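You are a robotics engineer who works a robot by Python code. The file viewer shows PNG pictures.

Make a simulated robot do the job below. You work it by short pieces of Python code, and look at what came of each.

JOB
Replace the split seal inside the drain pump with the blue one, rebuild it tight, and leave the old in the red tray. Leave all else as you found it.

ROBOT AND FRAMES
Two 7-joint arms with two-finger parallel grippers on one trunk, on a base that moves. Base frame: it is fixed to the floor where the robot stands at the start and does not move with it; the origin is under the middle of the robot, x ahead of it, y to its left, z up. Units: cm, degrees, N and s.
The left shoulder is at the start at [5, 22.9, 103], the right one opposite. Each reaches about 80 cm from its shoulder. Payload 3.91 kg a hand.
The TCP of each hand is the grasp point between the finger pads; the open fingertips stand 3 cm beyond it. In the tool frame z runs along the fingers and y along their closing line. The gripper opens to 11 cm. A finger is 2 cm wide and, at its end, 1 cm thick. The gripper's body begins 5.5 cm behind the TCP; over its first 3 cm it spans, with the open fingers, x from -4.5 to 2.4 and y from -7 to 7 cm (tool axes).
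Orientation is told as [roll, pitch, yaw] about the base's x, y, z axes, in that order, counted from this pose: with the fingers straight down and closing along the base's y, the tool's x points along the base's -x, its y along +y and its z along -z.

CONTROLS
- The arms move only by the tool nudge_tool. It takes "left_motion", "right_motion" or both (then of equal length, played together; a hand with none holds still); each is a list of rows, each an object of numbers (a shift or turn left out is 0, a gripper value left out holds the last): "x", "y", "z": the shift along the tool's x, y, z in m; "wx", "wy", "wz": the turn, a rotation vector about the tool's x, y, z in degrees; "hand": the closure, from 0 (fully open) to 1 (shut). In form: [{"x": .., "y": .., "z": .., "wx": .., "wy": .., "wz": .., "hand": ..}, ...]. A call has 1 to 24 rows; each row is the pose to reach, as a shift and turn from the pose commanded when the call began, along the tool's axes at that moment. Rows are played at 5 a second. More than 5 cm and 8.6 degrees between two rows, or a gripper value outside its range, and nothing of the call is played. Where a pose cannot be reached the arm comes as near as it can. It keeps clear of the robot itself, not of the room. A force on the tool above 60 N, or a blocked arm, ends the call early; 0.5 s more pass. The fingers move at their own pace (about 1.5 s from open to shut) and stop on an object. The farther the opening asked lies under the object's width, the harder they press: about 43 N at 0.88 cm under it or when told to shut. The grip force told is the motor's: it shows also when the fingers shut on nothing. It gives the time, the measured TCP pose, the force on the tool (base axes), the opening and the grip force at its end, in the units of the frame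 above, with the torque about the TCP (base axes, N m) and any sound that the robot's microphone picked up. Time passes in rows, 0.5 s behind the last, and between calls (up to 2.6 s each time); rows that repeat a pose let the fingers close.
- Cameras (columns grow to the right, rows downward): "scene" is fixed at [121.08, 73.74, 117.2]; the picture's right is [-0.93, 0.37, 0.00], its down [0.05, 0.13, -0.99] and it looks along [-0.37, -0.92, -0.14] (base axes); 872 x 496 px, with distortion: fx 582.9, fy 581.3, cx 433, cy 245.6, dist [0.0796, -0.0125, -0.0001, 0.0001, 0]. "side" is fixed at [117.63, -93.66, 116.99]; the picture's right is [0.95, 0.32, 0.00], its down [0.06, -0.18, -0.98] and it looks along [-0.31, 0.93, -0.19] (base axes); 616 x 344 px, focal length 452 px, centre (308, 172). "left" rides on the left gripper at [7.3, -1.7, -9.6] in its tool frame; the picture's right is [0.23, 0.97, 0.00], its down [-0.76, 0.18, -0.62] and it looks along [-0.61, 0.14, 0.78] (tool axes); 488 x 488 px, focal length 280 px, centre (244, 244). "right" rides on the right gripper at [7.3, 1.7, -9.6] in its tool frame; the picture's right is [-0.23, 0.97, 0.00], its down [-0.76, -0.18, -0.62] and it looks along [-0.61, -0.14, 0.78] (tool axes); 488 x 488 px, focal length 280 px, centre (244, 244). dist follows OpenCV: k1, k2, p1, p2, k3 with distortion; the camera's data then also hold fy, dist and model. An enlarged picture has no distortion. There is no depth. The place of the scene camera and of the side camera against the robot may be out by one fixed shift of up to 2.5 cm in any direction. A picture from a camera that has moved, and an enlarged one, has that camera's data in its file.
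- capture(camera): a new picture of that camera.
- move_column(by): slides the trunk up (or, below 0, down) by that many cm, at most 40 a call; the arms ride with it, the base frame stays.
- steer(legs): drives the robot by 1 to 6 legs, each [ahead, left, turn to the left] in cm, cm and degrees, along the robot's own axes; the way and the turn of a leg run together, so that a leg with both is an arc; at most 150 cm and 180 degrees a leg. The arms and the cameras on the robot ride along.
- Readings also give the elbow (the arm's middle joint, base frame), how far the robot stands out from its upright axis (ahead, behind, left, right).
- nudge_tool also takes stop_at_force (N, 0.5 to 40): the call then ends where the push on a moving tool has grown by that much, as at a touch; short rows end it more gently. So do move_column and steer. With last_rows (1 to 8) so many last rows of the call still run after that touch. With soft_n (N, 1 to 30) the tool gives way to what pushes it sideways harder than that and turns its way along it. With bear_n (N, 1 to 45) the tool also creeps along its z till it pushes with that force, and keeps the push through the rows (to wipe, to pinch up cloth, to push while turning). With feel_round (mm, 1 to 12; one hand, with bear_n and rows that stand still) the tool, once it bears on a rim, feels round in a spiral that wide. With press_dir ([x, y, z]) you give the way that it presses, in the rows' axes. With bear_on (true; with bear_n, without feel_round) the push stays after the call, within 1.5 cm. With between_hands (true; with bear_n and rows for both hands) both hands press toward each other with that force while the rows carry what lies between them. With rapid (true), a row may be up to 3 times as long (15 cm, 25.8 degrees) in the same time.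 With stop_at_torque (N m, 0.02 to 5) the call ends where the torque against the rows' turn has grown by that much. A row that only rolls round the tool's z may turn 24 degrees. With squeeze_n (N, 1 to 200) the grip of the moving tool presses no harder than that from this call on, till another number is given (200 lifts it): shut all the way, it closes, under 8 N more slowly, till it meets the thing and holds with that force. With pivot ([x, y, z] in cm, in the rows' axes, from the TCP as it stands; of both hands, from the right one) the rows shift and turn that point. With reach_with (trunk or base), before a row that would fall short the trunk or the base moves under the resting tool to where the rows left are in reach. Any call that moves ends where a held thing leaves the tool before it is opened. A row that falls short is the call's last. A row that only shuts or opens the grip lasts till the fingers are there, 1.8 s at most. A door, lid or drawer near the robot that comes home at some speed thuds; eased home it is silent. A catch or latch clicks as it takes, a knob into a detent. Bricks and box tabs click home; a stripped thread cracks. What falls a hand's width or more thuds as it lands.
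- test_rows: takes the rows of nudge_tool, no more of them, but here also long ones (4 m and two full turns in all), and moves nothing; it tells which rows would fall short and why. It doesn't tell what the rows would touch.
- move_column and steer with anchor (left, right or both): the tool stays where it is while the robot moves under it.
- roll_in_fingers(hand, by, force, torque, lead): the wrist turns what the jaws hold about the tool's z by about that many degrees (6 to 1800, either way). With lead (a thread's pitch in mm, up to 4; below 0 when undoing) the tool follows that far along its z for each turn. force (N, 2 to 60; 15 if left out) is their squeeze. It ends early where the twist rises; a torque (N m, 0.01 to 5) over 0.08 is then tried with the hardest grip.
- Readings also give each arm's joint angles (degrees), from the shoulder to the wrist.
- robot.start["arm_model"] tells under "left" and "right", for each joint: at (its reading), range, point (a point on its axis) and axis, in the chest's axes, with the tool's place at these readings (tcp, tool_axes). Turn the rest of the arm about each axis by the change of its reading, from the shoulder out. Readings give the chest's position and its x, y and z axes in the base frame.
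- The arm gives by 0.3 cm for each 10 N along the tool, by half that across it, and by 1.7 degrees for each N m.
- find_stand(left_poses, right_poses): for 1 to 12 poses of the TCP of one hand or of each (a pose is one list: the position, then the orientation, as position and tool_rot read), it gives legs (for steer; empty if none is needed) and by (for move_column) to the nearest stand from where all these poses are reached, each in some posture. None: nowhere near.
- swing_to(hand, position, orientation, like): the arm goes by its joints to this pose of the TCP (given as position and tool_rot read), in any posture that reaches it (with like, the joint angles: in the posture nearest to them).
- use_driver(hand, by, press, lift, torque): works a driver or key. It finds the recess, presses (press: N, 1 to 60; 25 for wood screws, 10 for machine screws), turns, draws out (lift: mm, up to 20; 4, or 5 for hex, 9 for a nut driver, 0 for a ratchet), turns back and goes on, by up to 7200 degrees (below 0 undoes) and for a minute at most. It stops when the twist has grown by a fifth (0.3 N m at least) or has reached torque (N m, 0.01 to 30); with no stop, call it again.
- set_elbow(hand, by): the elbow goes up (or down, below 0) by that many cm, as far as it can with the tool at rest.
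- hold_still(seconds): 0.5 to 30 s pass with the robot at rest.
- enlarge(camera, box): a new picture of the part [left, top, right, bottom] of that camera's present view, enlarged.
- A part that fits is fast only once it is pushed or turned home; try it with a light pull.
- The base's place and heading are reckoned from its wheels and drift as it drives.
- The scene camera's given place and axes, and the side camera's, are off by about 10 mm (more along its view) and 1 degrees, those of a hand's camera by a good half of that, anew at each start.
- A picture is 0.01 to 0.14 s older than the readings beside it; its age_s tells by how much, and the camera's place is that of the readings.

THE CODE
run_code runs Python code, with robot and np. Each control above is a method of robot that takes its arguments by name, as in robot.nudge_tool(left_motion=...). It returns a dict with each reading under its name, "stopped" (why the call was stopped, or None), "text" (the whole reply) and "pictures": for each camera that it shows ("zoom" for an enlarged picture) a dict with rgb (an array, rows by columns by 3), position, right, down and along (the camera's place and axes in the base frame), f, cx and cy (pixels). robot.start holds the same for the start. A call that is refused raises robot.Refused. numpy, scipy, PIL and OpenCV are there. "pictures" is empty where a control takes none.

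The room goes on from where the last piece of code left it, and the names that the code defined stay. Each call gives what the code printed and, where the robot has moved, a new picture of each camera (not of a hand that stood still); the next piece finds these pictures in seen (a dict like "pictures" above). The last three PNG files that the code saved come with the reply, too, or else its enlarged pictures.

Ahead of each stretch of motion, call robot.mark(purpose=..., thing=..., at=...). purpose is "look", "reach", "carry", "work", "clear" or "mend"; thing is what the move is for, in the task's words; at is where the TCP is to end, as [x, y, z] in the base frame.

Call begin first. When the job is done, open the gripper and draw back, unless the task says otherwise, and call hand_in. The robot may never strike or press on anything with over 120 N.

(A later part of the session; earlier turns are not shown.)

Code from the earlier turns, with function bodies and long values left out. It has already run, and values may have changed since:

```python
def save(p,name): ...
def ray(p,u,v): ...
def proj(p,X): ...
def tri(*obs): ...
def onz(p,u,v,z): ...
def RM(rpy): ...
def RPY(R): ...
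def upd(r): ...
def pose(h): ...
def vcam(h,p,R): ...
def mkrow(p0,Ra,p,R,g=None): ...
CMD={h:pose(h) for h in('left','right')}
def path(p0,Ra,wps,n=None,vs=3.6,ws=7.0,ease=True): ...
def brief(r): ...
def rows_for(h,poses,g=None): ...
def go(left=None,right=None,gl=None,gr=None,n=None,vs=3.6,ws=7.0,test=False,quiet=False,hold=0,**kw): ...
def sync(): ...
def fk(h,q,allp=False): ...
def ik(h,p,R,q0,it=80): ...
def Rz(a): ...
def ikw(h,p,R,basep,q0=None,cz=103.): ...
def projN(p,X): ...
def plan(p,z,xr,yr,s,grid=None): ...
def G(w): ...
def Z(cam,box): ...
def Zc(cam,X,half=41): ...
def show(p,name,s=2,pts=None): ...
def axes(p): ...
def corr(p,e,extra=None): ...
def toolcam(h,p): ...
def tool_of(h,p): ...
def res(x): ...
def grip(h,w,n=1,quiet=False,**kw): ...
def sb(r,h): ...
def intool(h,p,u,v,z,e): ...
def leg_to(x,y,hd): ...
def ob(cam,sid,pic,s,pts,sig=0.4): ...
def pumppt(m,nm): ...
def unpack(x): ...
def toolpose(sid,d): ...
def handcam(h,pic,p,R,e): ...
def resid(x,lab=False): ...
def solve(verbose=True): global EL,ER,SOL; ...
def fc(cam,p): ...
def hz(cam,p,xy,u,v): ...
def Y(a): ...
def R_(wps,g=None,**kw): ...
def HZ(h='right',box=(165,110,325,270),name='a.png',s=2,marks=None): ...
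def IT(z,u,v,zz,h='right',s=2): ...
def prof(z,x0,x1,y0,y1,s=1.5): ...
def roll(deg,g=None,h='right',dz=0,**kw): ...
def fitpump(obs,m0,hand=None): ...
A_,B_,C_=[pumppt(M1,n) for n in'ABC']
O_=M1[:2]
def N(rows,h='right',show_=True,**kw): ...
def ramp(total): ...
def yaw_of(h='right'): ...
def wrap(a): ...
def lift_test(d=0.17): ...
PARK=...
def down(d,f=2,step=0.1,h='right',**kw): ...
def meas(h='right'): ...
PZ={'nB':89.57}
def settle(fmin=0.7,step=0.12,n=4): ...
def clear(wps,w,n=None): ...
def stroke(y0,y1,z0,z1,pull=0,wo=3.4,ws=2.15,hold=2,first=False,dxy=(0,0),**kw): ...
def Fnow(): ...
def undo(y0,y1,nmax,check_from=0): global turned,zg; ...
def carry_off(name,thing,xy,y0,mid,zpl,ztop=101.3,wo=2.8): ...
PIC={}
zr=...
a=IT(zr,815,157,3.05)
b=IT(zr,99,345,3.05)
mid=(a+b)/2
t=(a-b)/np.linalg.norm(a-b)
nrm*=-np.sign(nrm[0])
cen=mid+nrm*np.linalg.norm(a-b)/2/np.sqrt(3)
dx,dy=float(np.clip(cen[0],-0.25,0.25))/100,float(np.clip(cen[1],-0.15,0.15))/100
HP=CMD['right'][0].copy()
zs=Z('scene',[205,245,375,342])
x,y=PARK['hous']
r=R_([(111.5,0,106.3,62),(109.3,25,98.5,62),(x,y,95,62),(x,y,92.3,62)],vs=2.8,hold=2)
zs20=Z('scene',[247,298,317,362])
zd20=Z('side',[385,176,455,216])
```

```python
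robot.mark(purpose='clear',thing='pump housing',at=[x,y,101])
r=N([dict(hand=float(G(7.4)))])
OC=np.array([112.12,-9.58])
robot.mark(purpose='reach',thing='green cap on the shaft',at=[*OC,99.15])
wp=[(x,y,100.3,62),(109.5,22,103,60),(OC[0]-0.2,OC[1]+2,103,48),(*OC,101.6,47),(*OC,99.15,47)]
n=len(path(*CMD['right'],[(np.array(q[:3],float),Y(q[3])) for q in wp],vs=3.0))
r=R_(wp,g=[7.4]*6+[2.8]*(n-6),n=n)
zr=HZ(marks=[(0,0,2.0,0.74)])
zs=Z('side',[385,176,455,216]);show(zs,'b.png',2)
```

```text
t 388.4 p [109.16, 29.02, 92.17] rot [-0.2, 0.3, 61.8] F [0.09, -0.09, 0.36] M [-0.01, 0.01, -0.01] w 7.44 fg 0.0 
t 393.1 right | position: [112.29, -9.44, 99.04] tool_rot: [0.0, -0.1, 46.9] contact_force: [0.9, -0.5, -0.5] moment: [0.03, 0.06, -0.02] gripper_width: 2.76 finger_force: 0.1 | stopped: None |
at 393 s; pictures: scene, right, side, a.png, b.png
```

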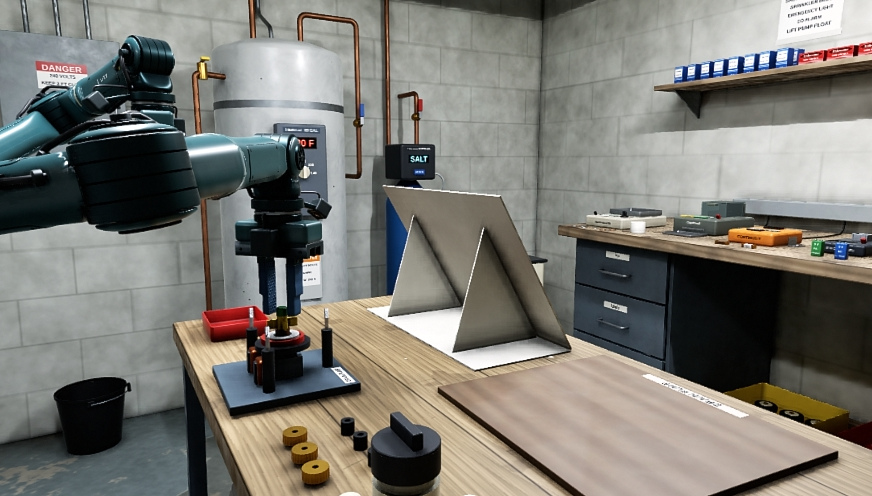

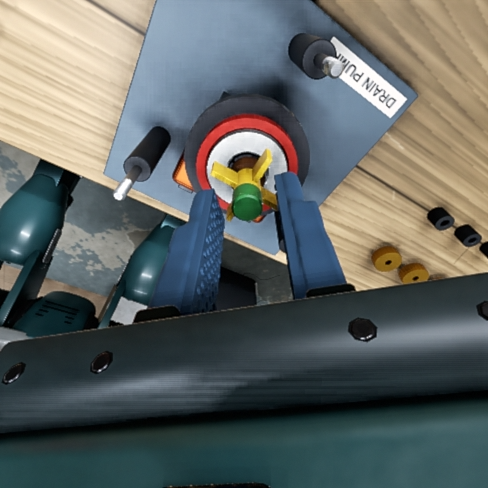

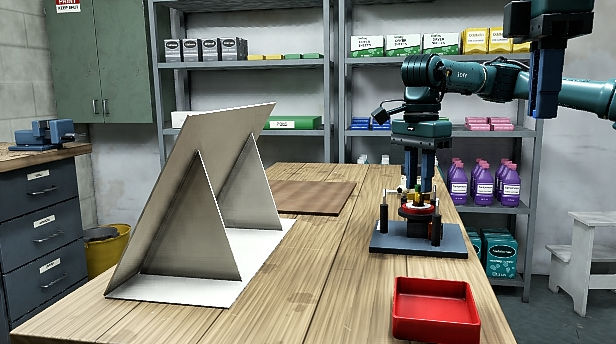

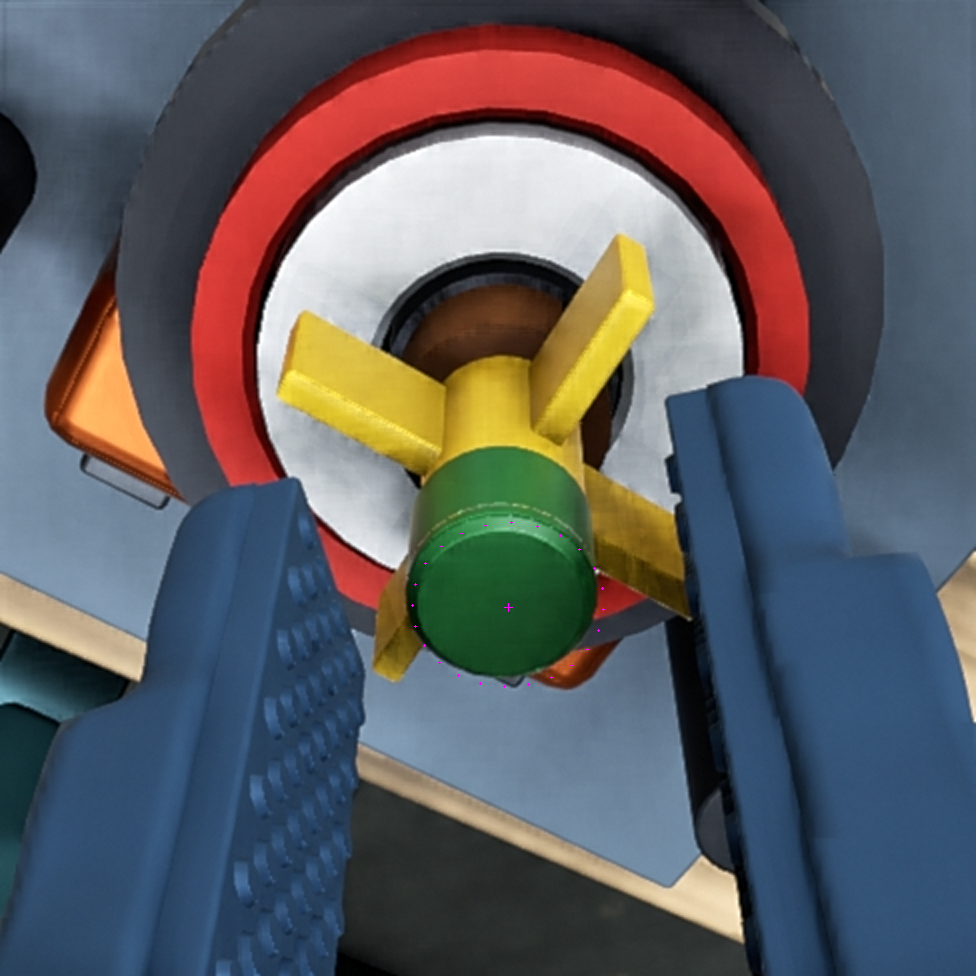

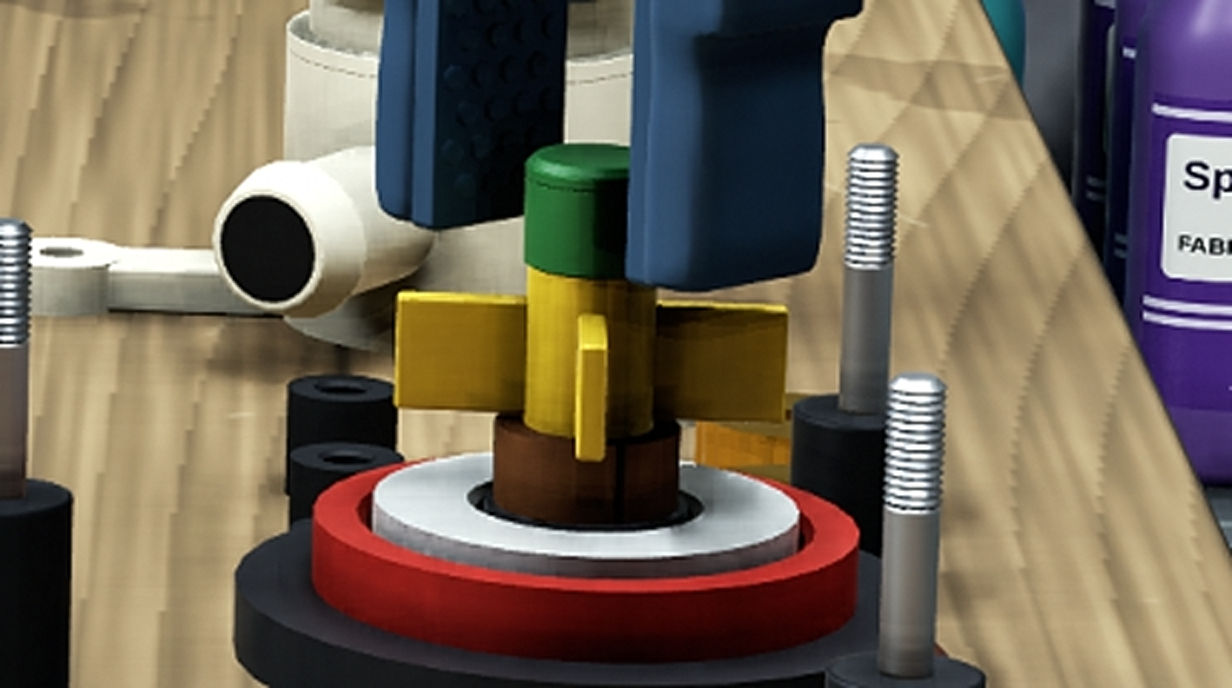

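```python
print(IT(zr,502,598,2.0))
r=N([dict(x=0.0007,y=-0.0002,hand=float(G(2.2))),dict(x=0.0007,y=-0.0002,hand=float(G(0.8)))])
CP=CMD['right'][0].copy();print(CP)
PIC['cap_on']=HZ(name='c.png')
robot.mark(purpose='work',thing='green cap on the shaft',at=[*OC,101.5])
r=N([dict(z=-d/100) for d in(0.08,0.16,0.24,0.32,0.4,0.5,0.6,0.75,0.9,1.1,1.4,1.8,2.2)],stop_at_force=8)
zr=HZ()
zs=Z('scene',[237,285,327,385]);show(zs,'b.png',1.5)
```

```text
[ 0.09 -0.02  2.  ]
t 394.1 p [112.24, -9.49, 99.05] rot [0.0, -0.1, 46.9] F [1.2, 0.2, 0.1] M [0.0, 0.02, 0.01] w 1.42 fg 27.6 
[112.09  -9.64  99.15]
t 397.2 p [112.15, -9.63, 101.38] rot [0.0, -0.1, 46.9] F [-0.5, -0.9, -0.1] M [0.0, -0.01, -0.03] w 1.42 fg 28.0  heard: pop
at 397 s; pictures: scene, right, side, c.png, a.png, b.png
```

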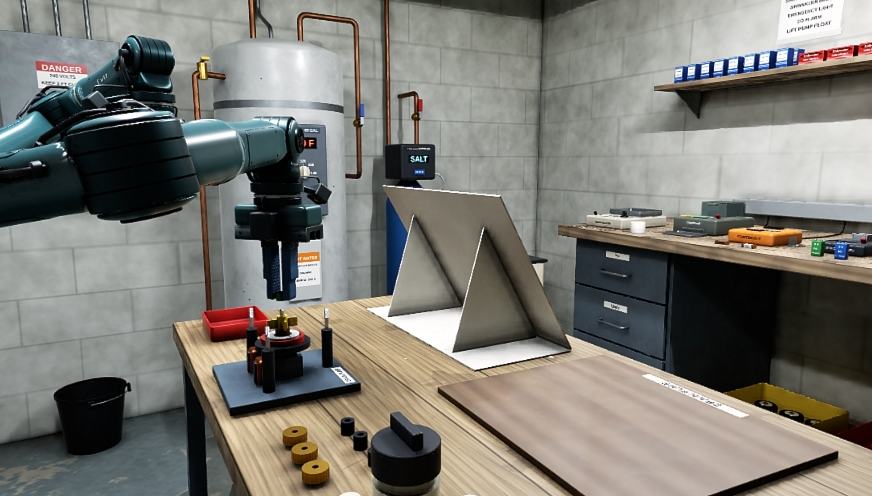

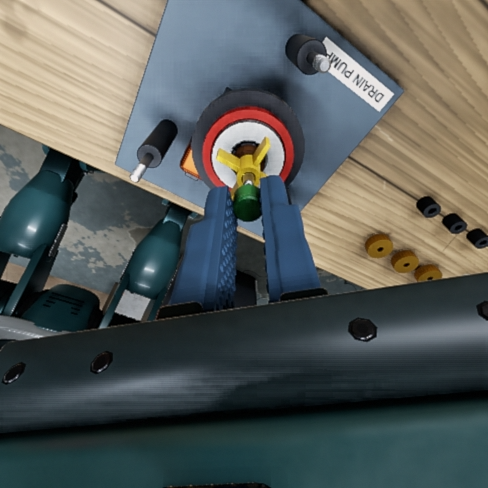

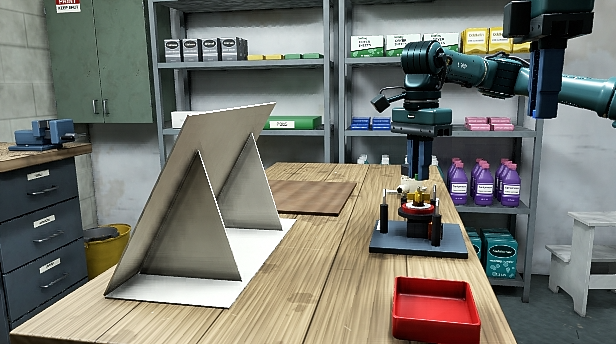

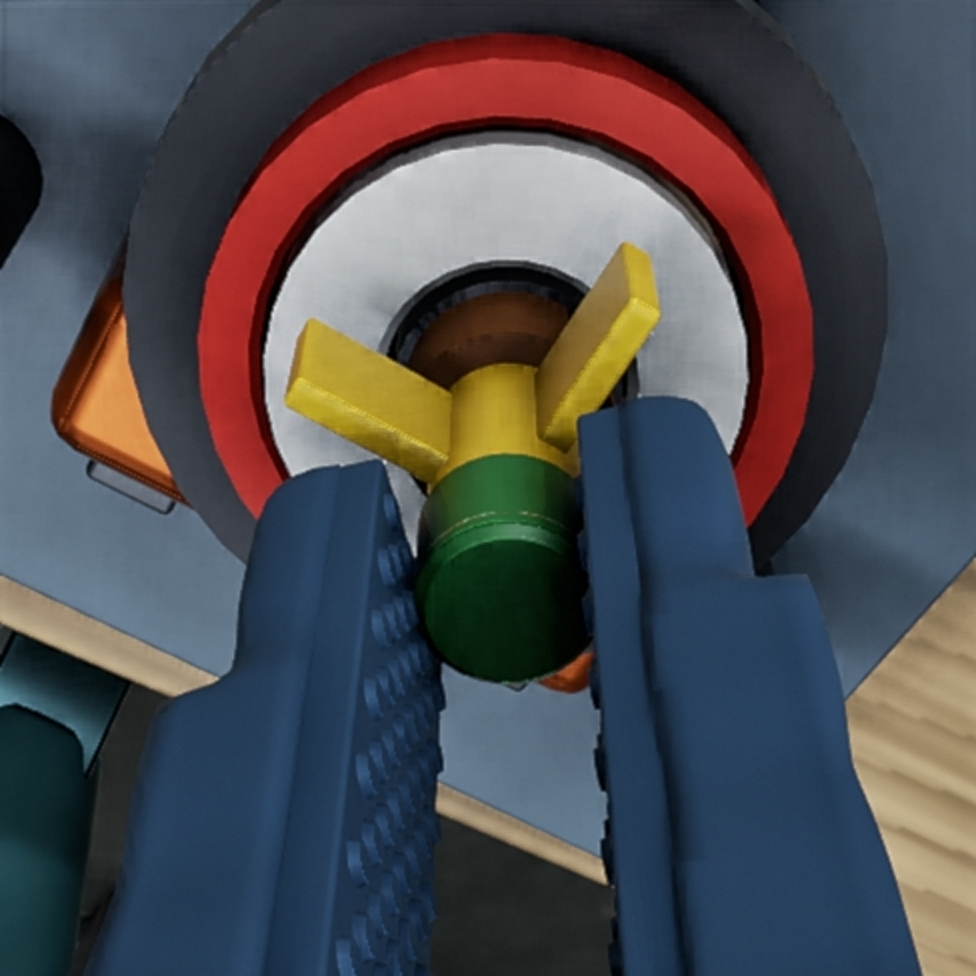

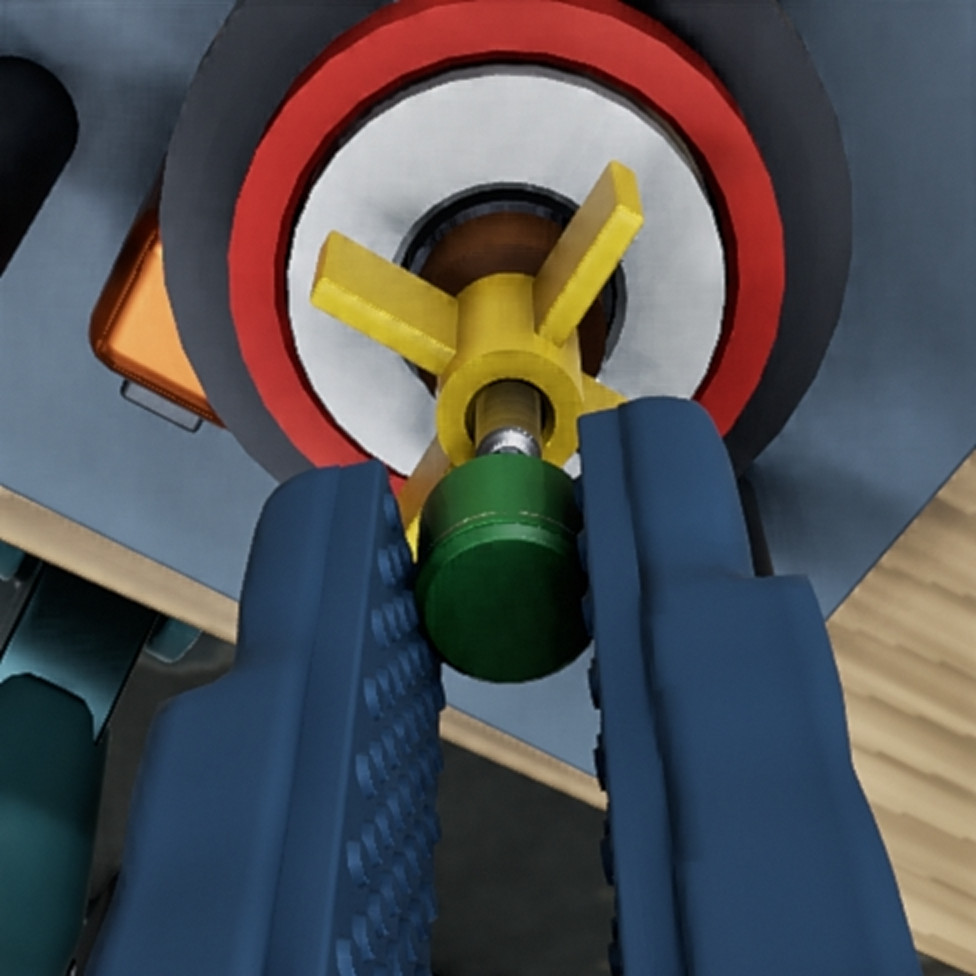

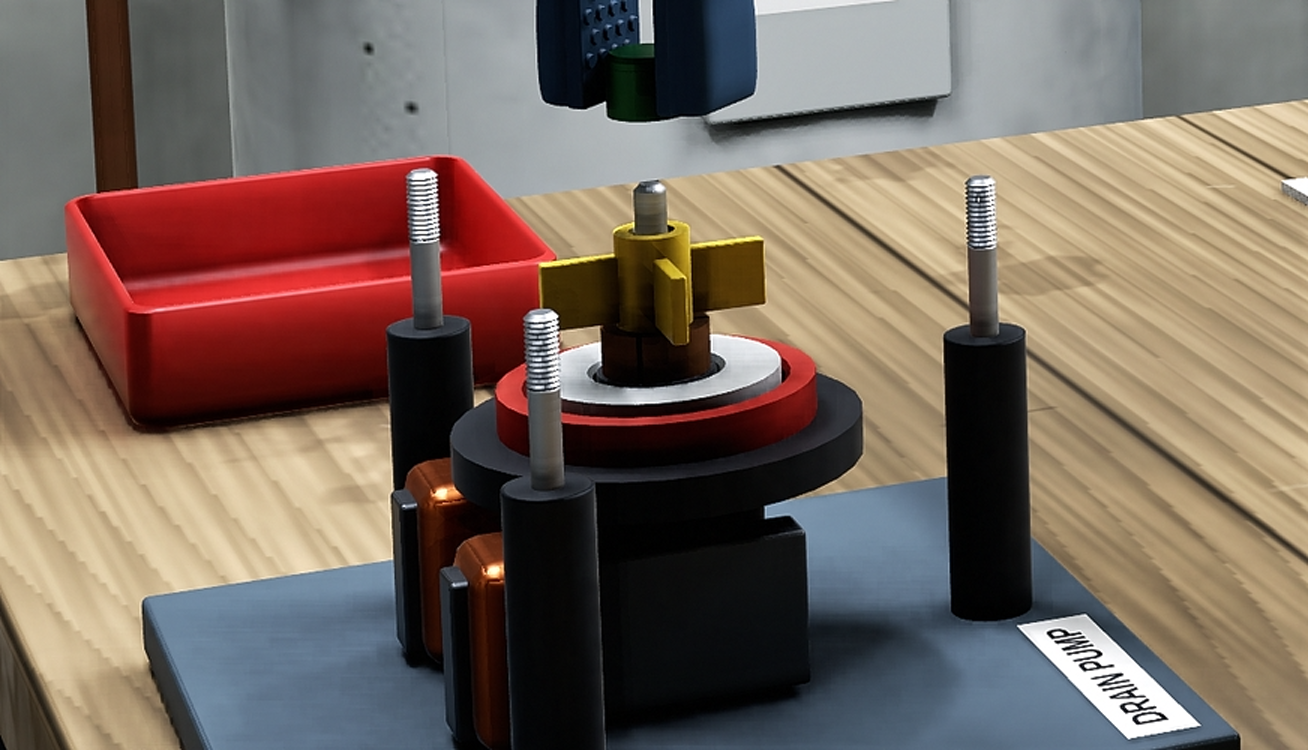

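```python
print('shaft tip',hz('scene',zs,O_,650/1.5,184/1.5))
x,y=PARK['cap']
robot.mark(purpose='carry',thing='green cap',at=[x,y,89.25])
r=R_([(110,-4,102,47),(x+0.5,y-1,95.5,47),(x,y,92,47),(x,y,89.22,47)],vs=2.6,hold=2);print(r['right_mean force'])
PZ['cap']=settle()
PIC['cap_tb']=HZ(name='c.png')
robot.mark(purpose='clear',thing='green cap',at=[x,y,94])
r=N([dict(hand=float(G(2.8)))])
OC=CP[:2].copy()
robot.mark(purpose='reach',thing='impeller',at=[*OC,97.5])
wp=[(x,y,93.5,47),(106.5,1,100.5,47),(OC[0]-0.5,OC[1]+1,101.7,47),(*OC,100.3,47.4),(*OC,97.5,47.4)]
n=len(path(*CMD['right'],[(np.array(q[:3],float),Y(q[3])) for q in wp],vs=2.6))
r=R_(wp,g=[2.8]*3+[4.0]*(n-3),n=n)
zr=HZ(marks=[(0,0,1.5,0.69),(0,0,0.7,0.2)])
zs=Z('side',[385,176,455,216]);show(zs,'b.png',2)
```

```text
shaft tip (np.float64(96.93), np.float64(-0.03))
t 400.5 right | position: [102.78, 9.1, 89.18] tool_rot: [0.0, 0.0, 46.9] contact_force: [-0.1, 0.6, 3.4] moment: [0.0, -0.03, 0.01] gripper_width: 1.42 finger_force: 27.9 | stopped: None | 
[0.04, 0.13, 3.04]
t 401.3 p [102.64, 9.14, 89.1] rot [0.0, 0.0, 46.9] F [0.15, 0.18, 0.92] M [0.02, 0.0, 0.01] w 2.81 fg 0.0 
t 404.7 right | position: [112.28, -9.57, 97.38] tool_rot: [0.0, 0.0, 47.3] contact_force: [-0.1, 0.5, -0.8] moment: [0.01, -0.01, -0.03] gripper_width: 4.02 finger_force: 0.2 | stopped: None |
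at 405 s; pictures: scene, right, side, c.png, a.png, b.png
```

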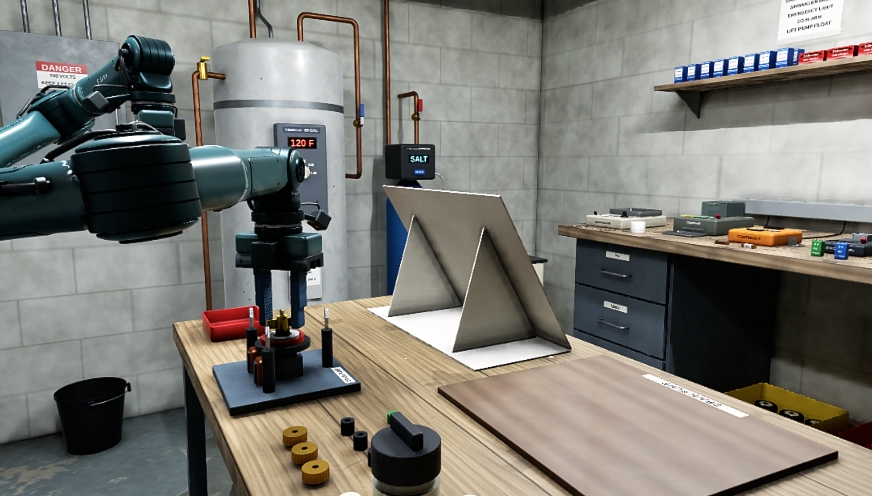

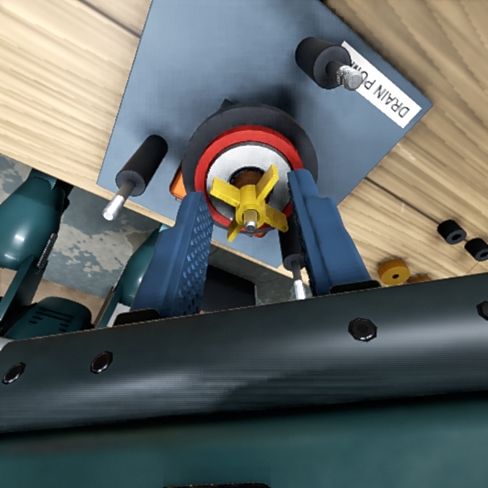

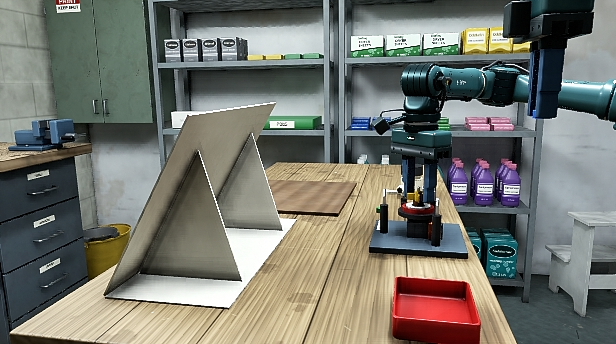

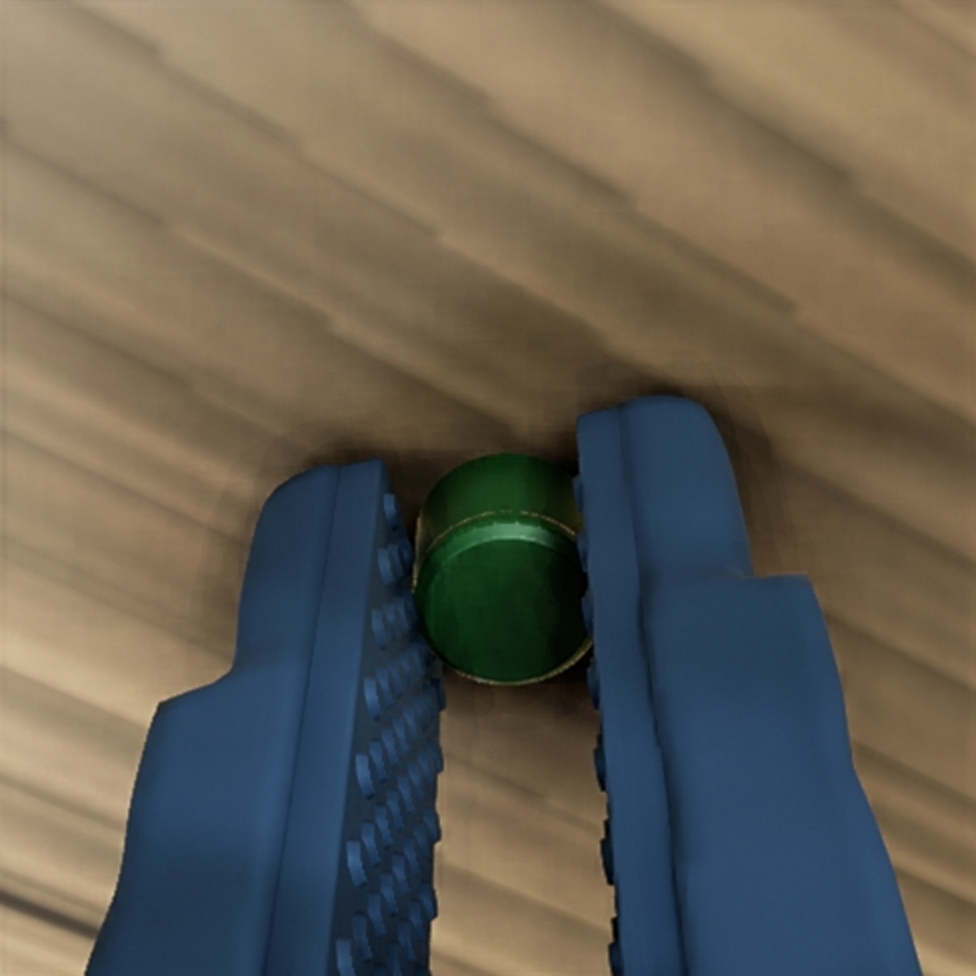

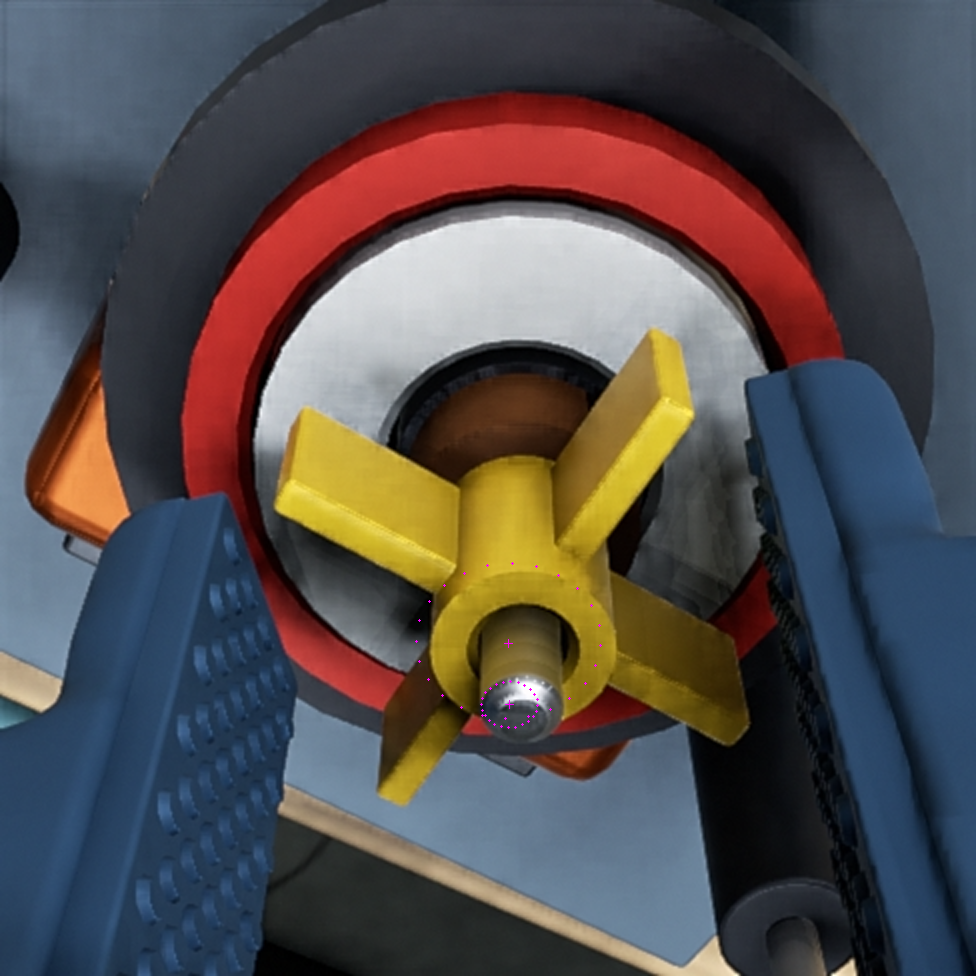

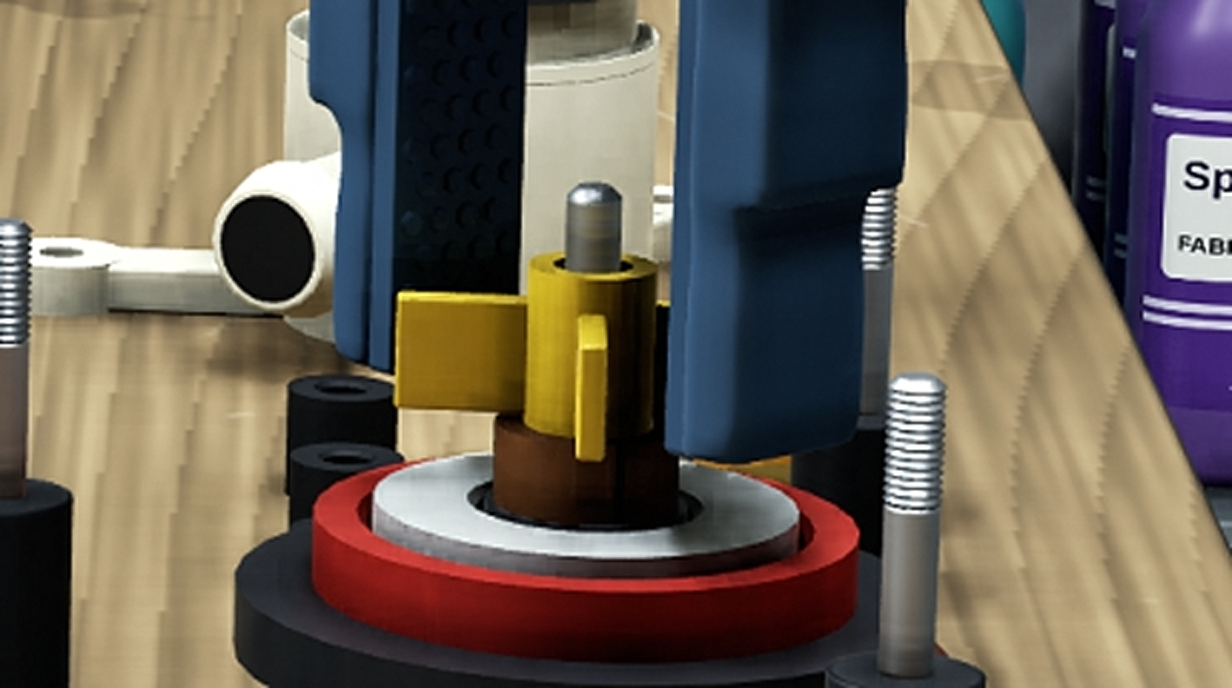

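```python
r=N([dict(y=0.0011,hand=float(G(3.2))),dict(y=0.0011,hand=float(G(3.2))),dict(y=0.0011,hand=float(G(1.7)))],squeeze_n=14)
IP=CMD['right'][0].copy();print(IP)
PIC['imp_on']=HZ(name='c.png')
if 1.9<r['right_gripper_width']<2.9:
    robot.mark(purpose='carry',thing='impeller',at=[*PARK['imp'],89.5])
    r=N([dict(z=-d/100) for d in(0.1,0.25,0.45,0.7,1.0,1.4,1.8,2.2,2.6,3.0,3.4,3.8)],stop_at_force=7)
PIC['imp_up']=HZ()
zs=Z('side',[385,166,455,206]);show(zs,'b.png',2)
```

```text
t 406.4 p [112.25, -9.56, 97.5] rot [0.0, -0.1, 47.3] F [0.35, 0.21, 0.11] M [0.01, -0.06, -0.04] w 2.35 fg 11.3 
[112.01  -9.57  97.5 ]
t 409.3 p [112.15, -9.43, 101.28] rot [0.0, -0.1, 47.3] F [0.9, 0.4, -0.1] M [0.04, -0.02, 0.0] w 2.32 fg 11.8
at 409 s; pictures: scene, right, side, c.png, a.png, b.png
```

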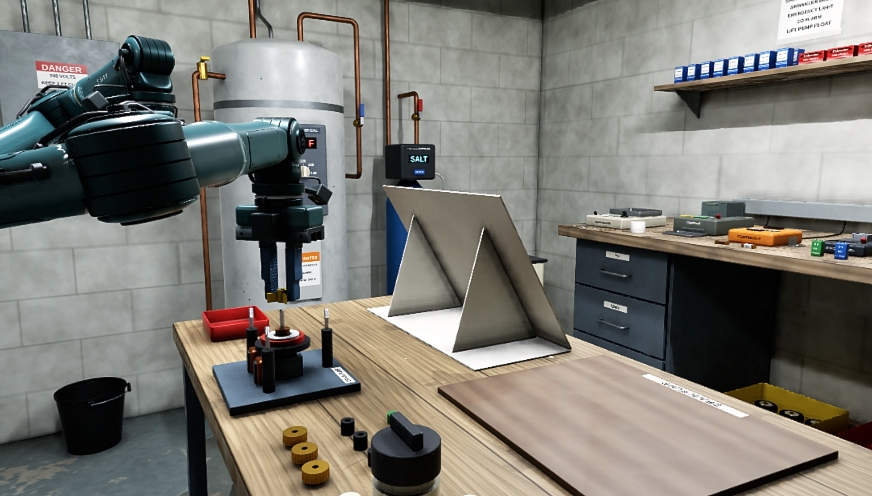

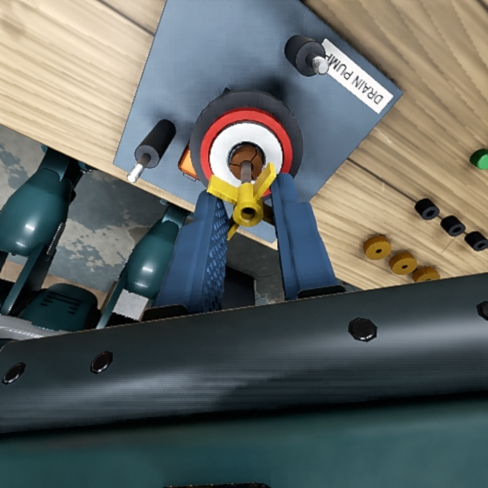

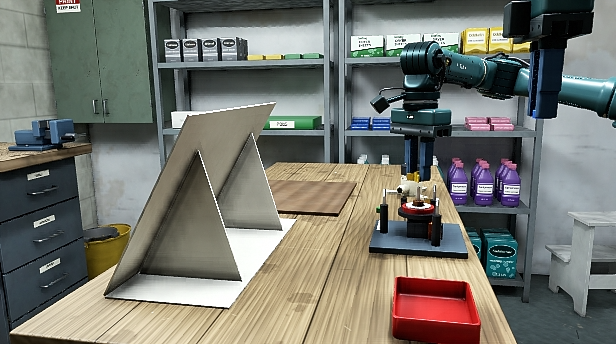

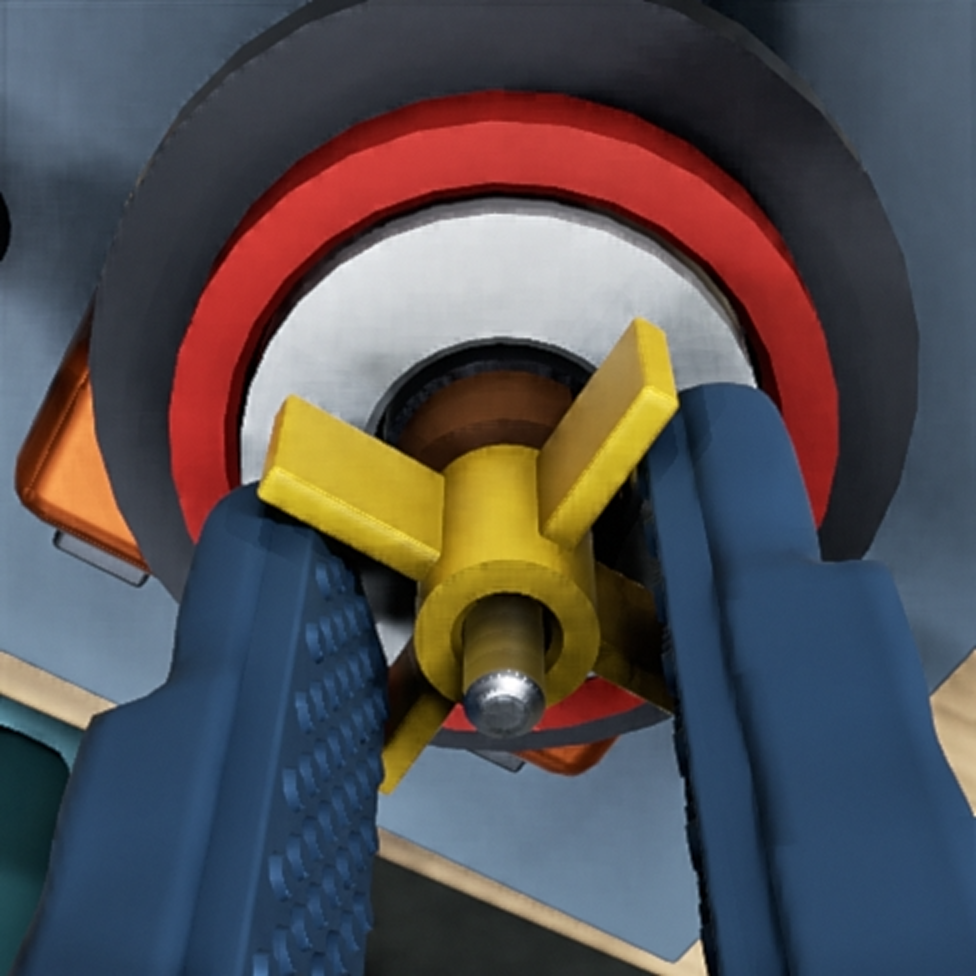

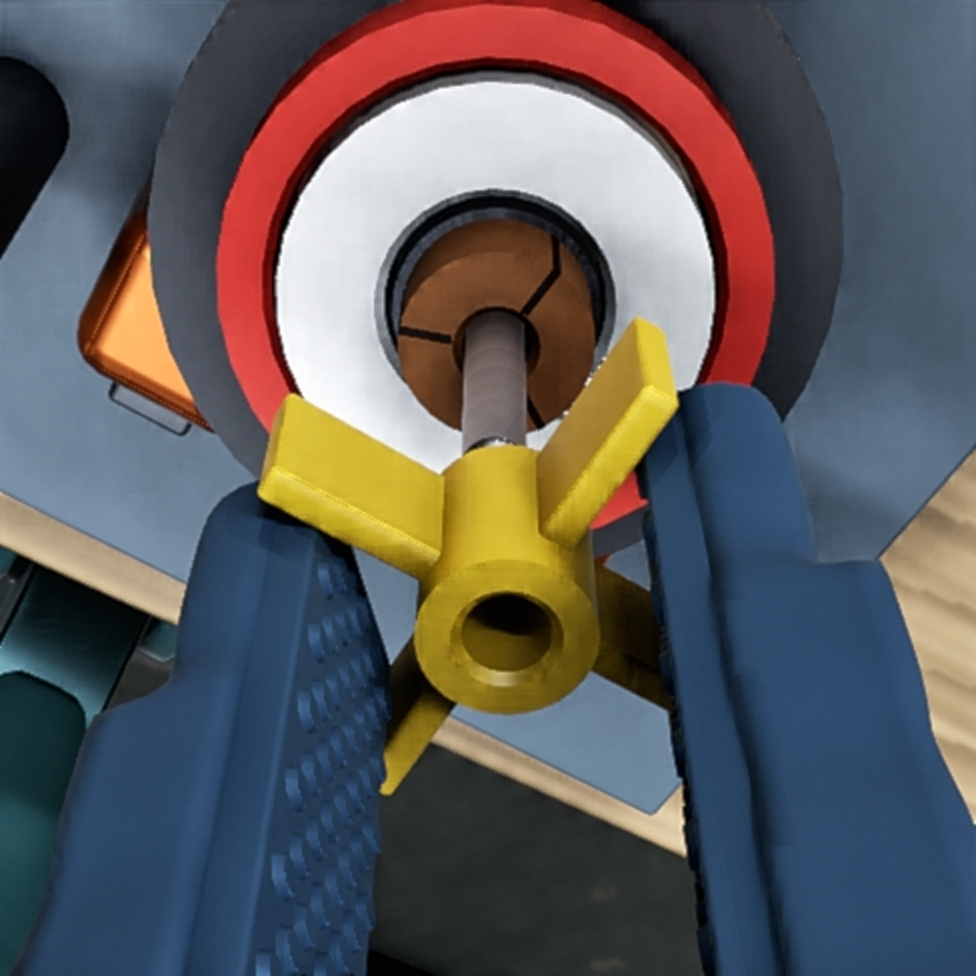

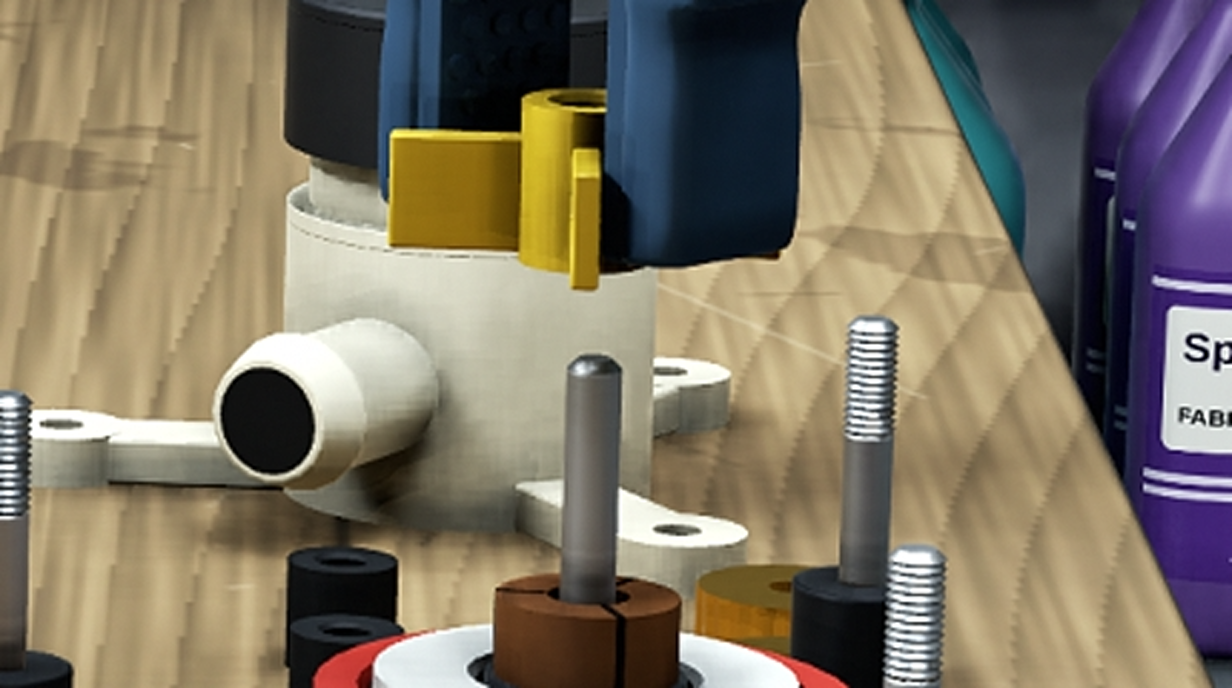

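```python
x,y=PARK['imp']
r=R_([(110,-3,102,47.4),(x+0.5,y-1,95.5,47.4),(x,y,92,47.4),(x,y,89.38,47.4)],vs=2.6,hold=2);print(r['right_mean force'])
PZ['imp']=settle()
PIC['imp_tb']=HZ(name='c.png')
robot.mark(purpose='clear',thing='impeller',at=[x,y,94])
r=N([dict(hand=float(G(3.8)))],squeeze_n=45)
OC=np.array([112.05,-9.58])
robot.mark(purpose='reach',thing='old split seal',at=[*OC,96.55])
wp=[(x,y,93.5,47.4),(106.5,3,100.5,65),(OC[0]-0.5,OC[1]+1,101.7,88),(*OC,100.3,90),(*OC,96.55,90)]
n=len(path(*CMD['right'],[(np.array(q[:3],float),Y(q[3])) for q in wp],vs=2.6))
r=R_(wp,g=[3.8]*4+[3.2]*(n-4),n=n)
zr=HZ(marks=[(0,0,2.3,1.0),(0,0,-0.35,0.2)])
zs=Z('side',[385,176,455,216]);show(zs,'b.png',2)
```

```text
t 412.9 right | position: [102.42, 15.06, 89.28] tool_rot: [0.0, -0.1, 47.4] contact_force: [-0.4, 0.3, 1.5] moment: [0.02, 0.03, 0.04] gripper_width: 2.32 finger_force: 12.5 | stopped: None | 
[-0.01, -0.45, 2.17]
t 413.5 p [102.5, 15.08, 89.19] rot [0.0, -0.1, 47.4] F [0.04, -0.11, 0.54] M [0.0, 0.0, -0.01] w 3.83 fg 0.0 
t 417.6 right | position: [112.02, -9.61, 96.56] tool_rot: [-0.1, -0.1, 89.9] contact_force: [-0.8, 0.1, -0.5] moment: [0.02, -0.04, 0.01] gripper_width: 3.23 finger_force: 0.0 | stopped: None |
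at 418 s; pictures: scene, right, side, c.png, a.png, b.png
```

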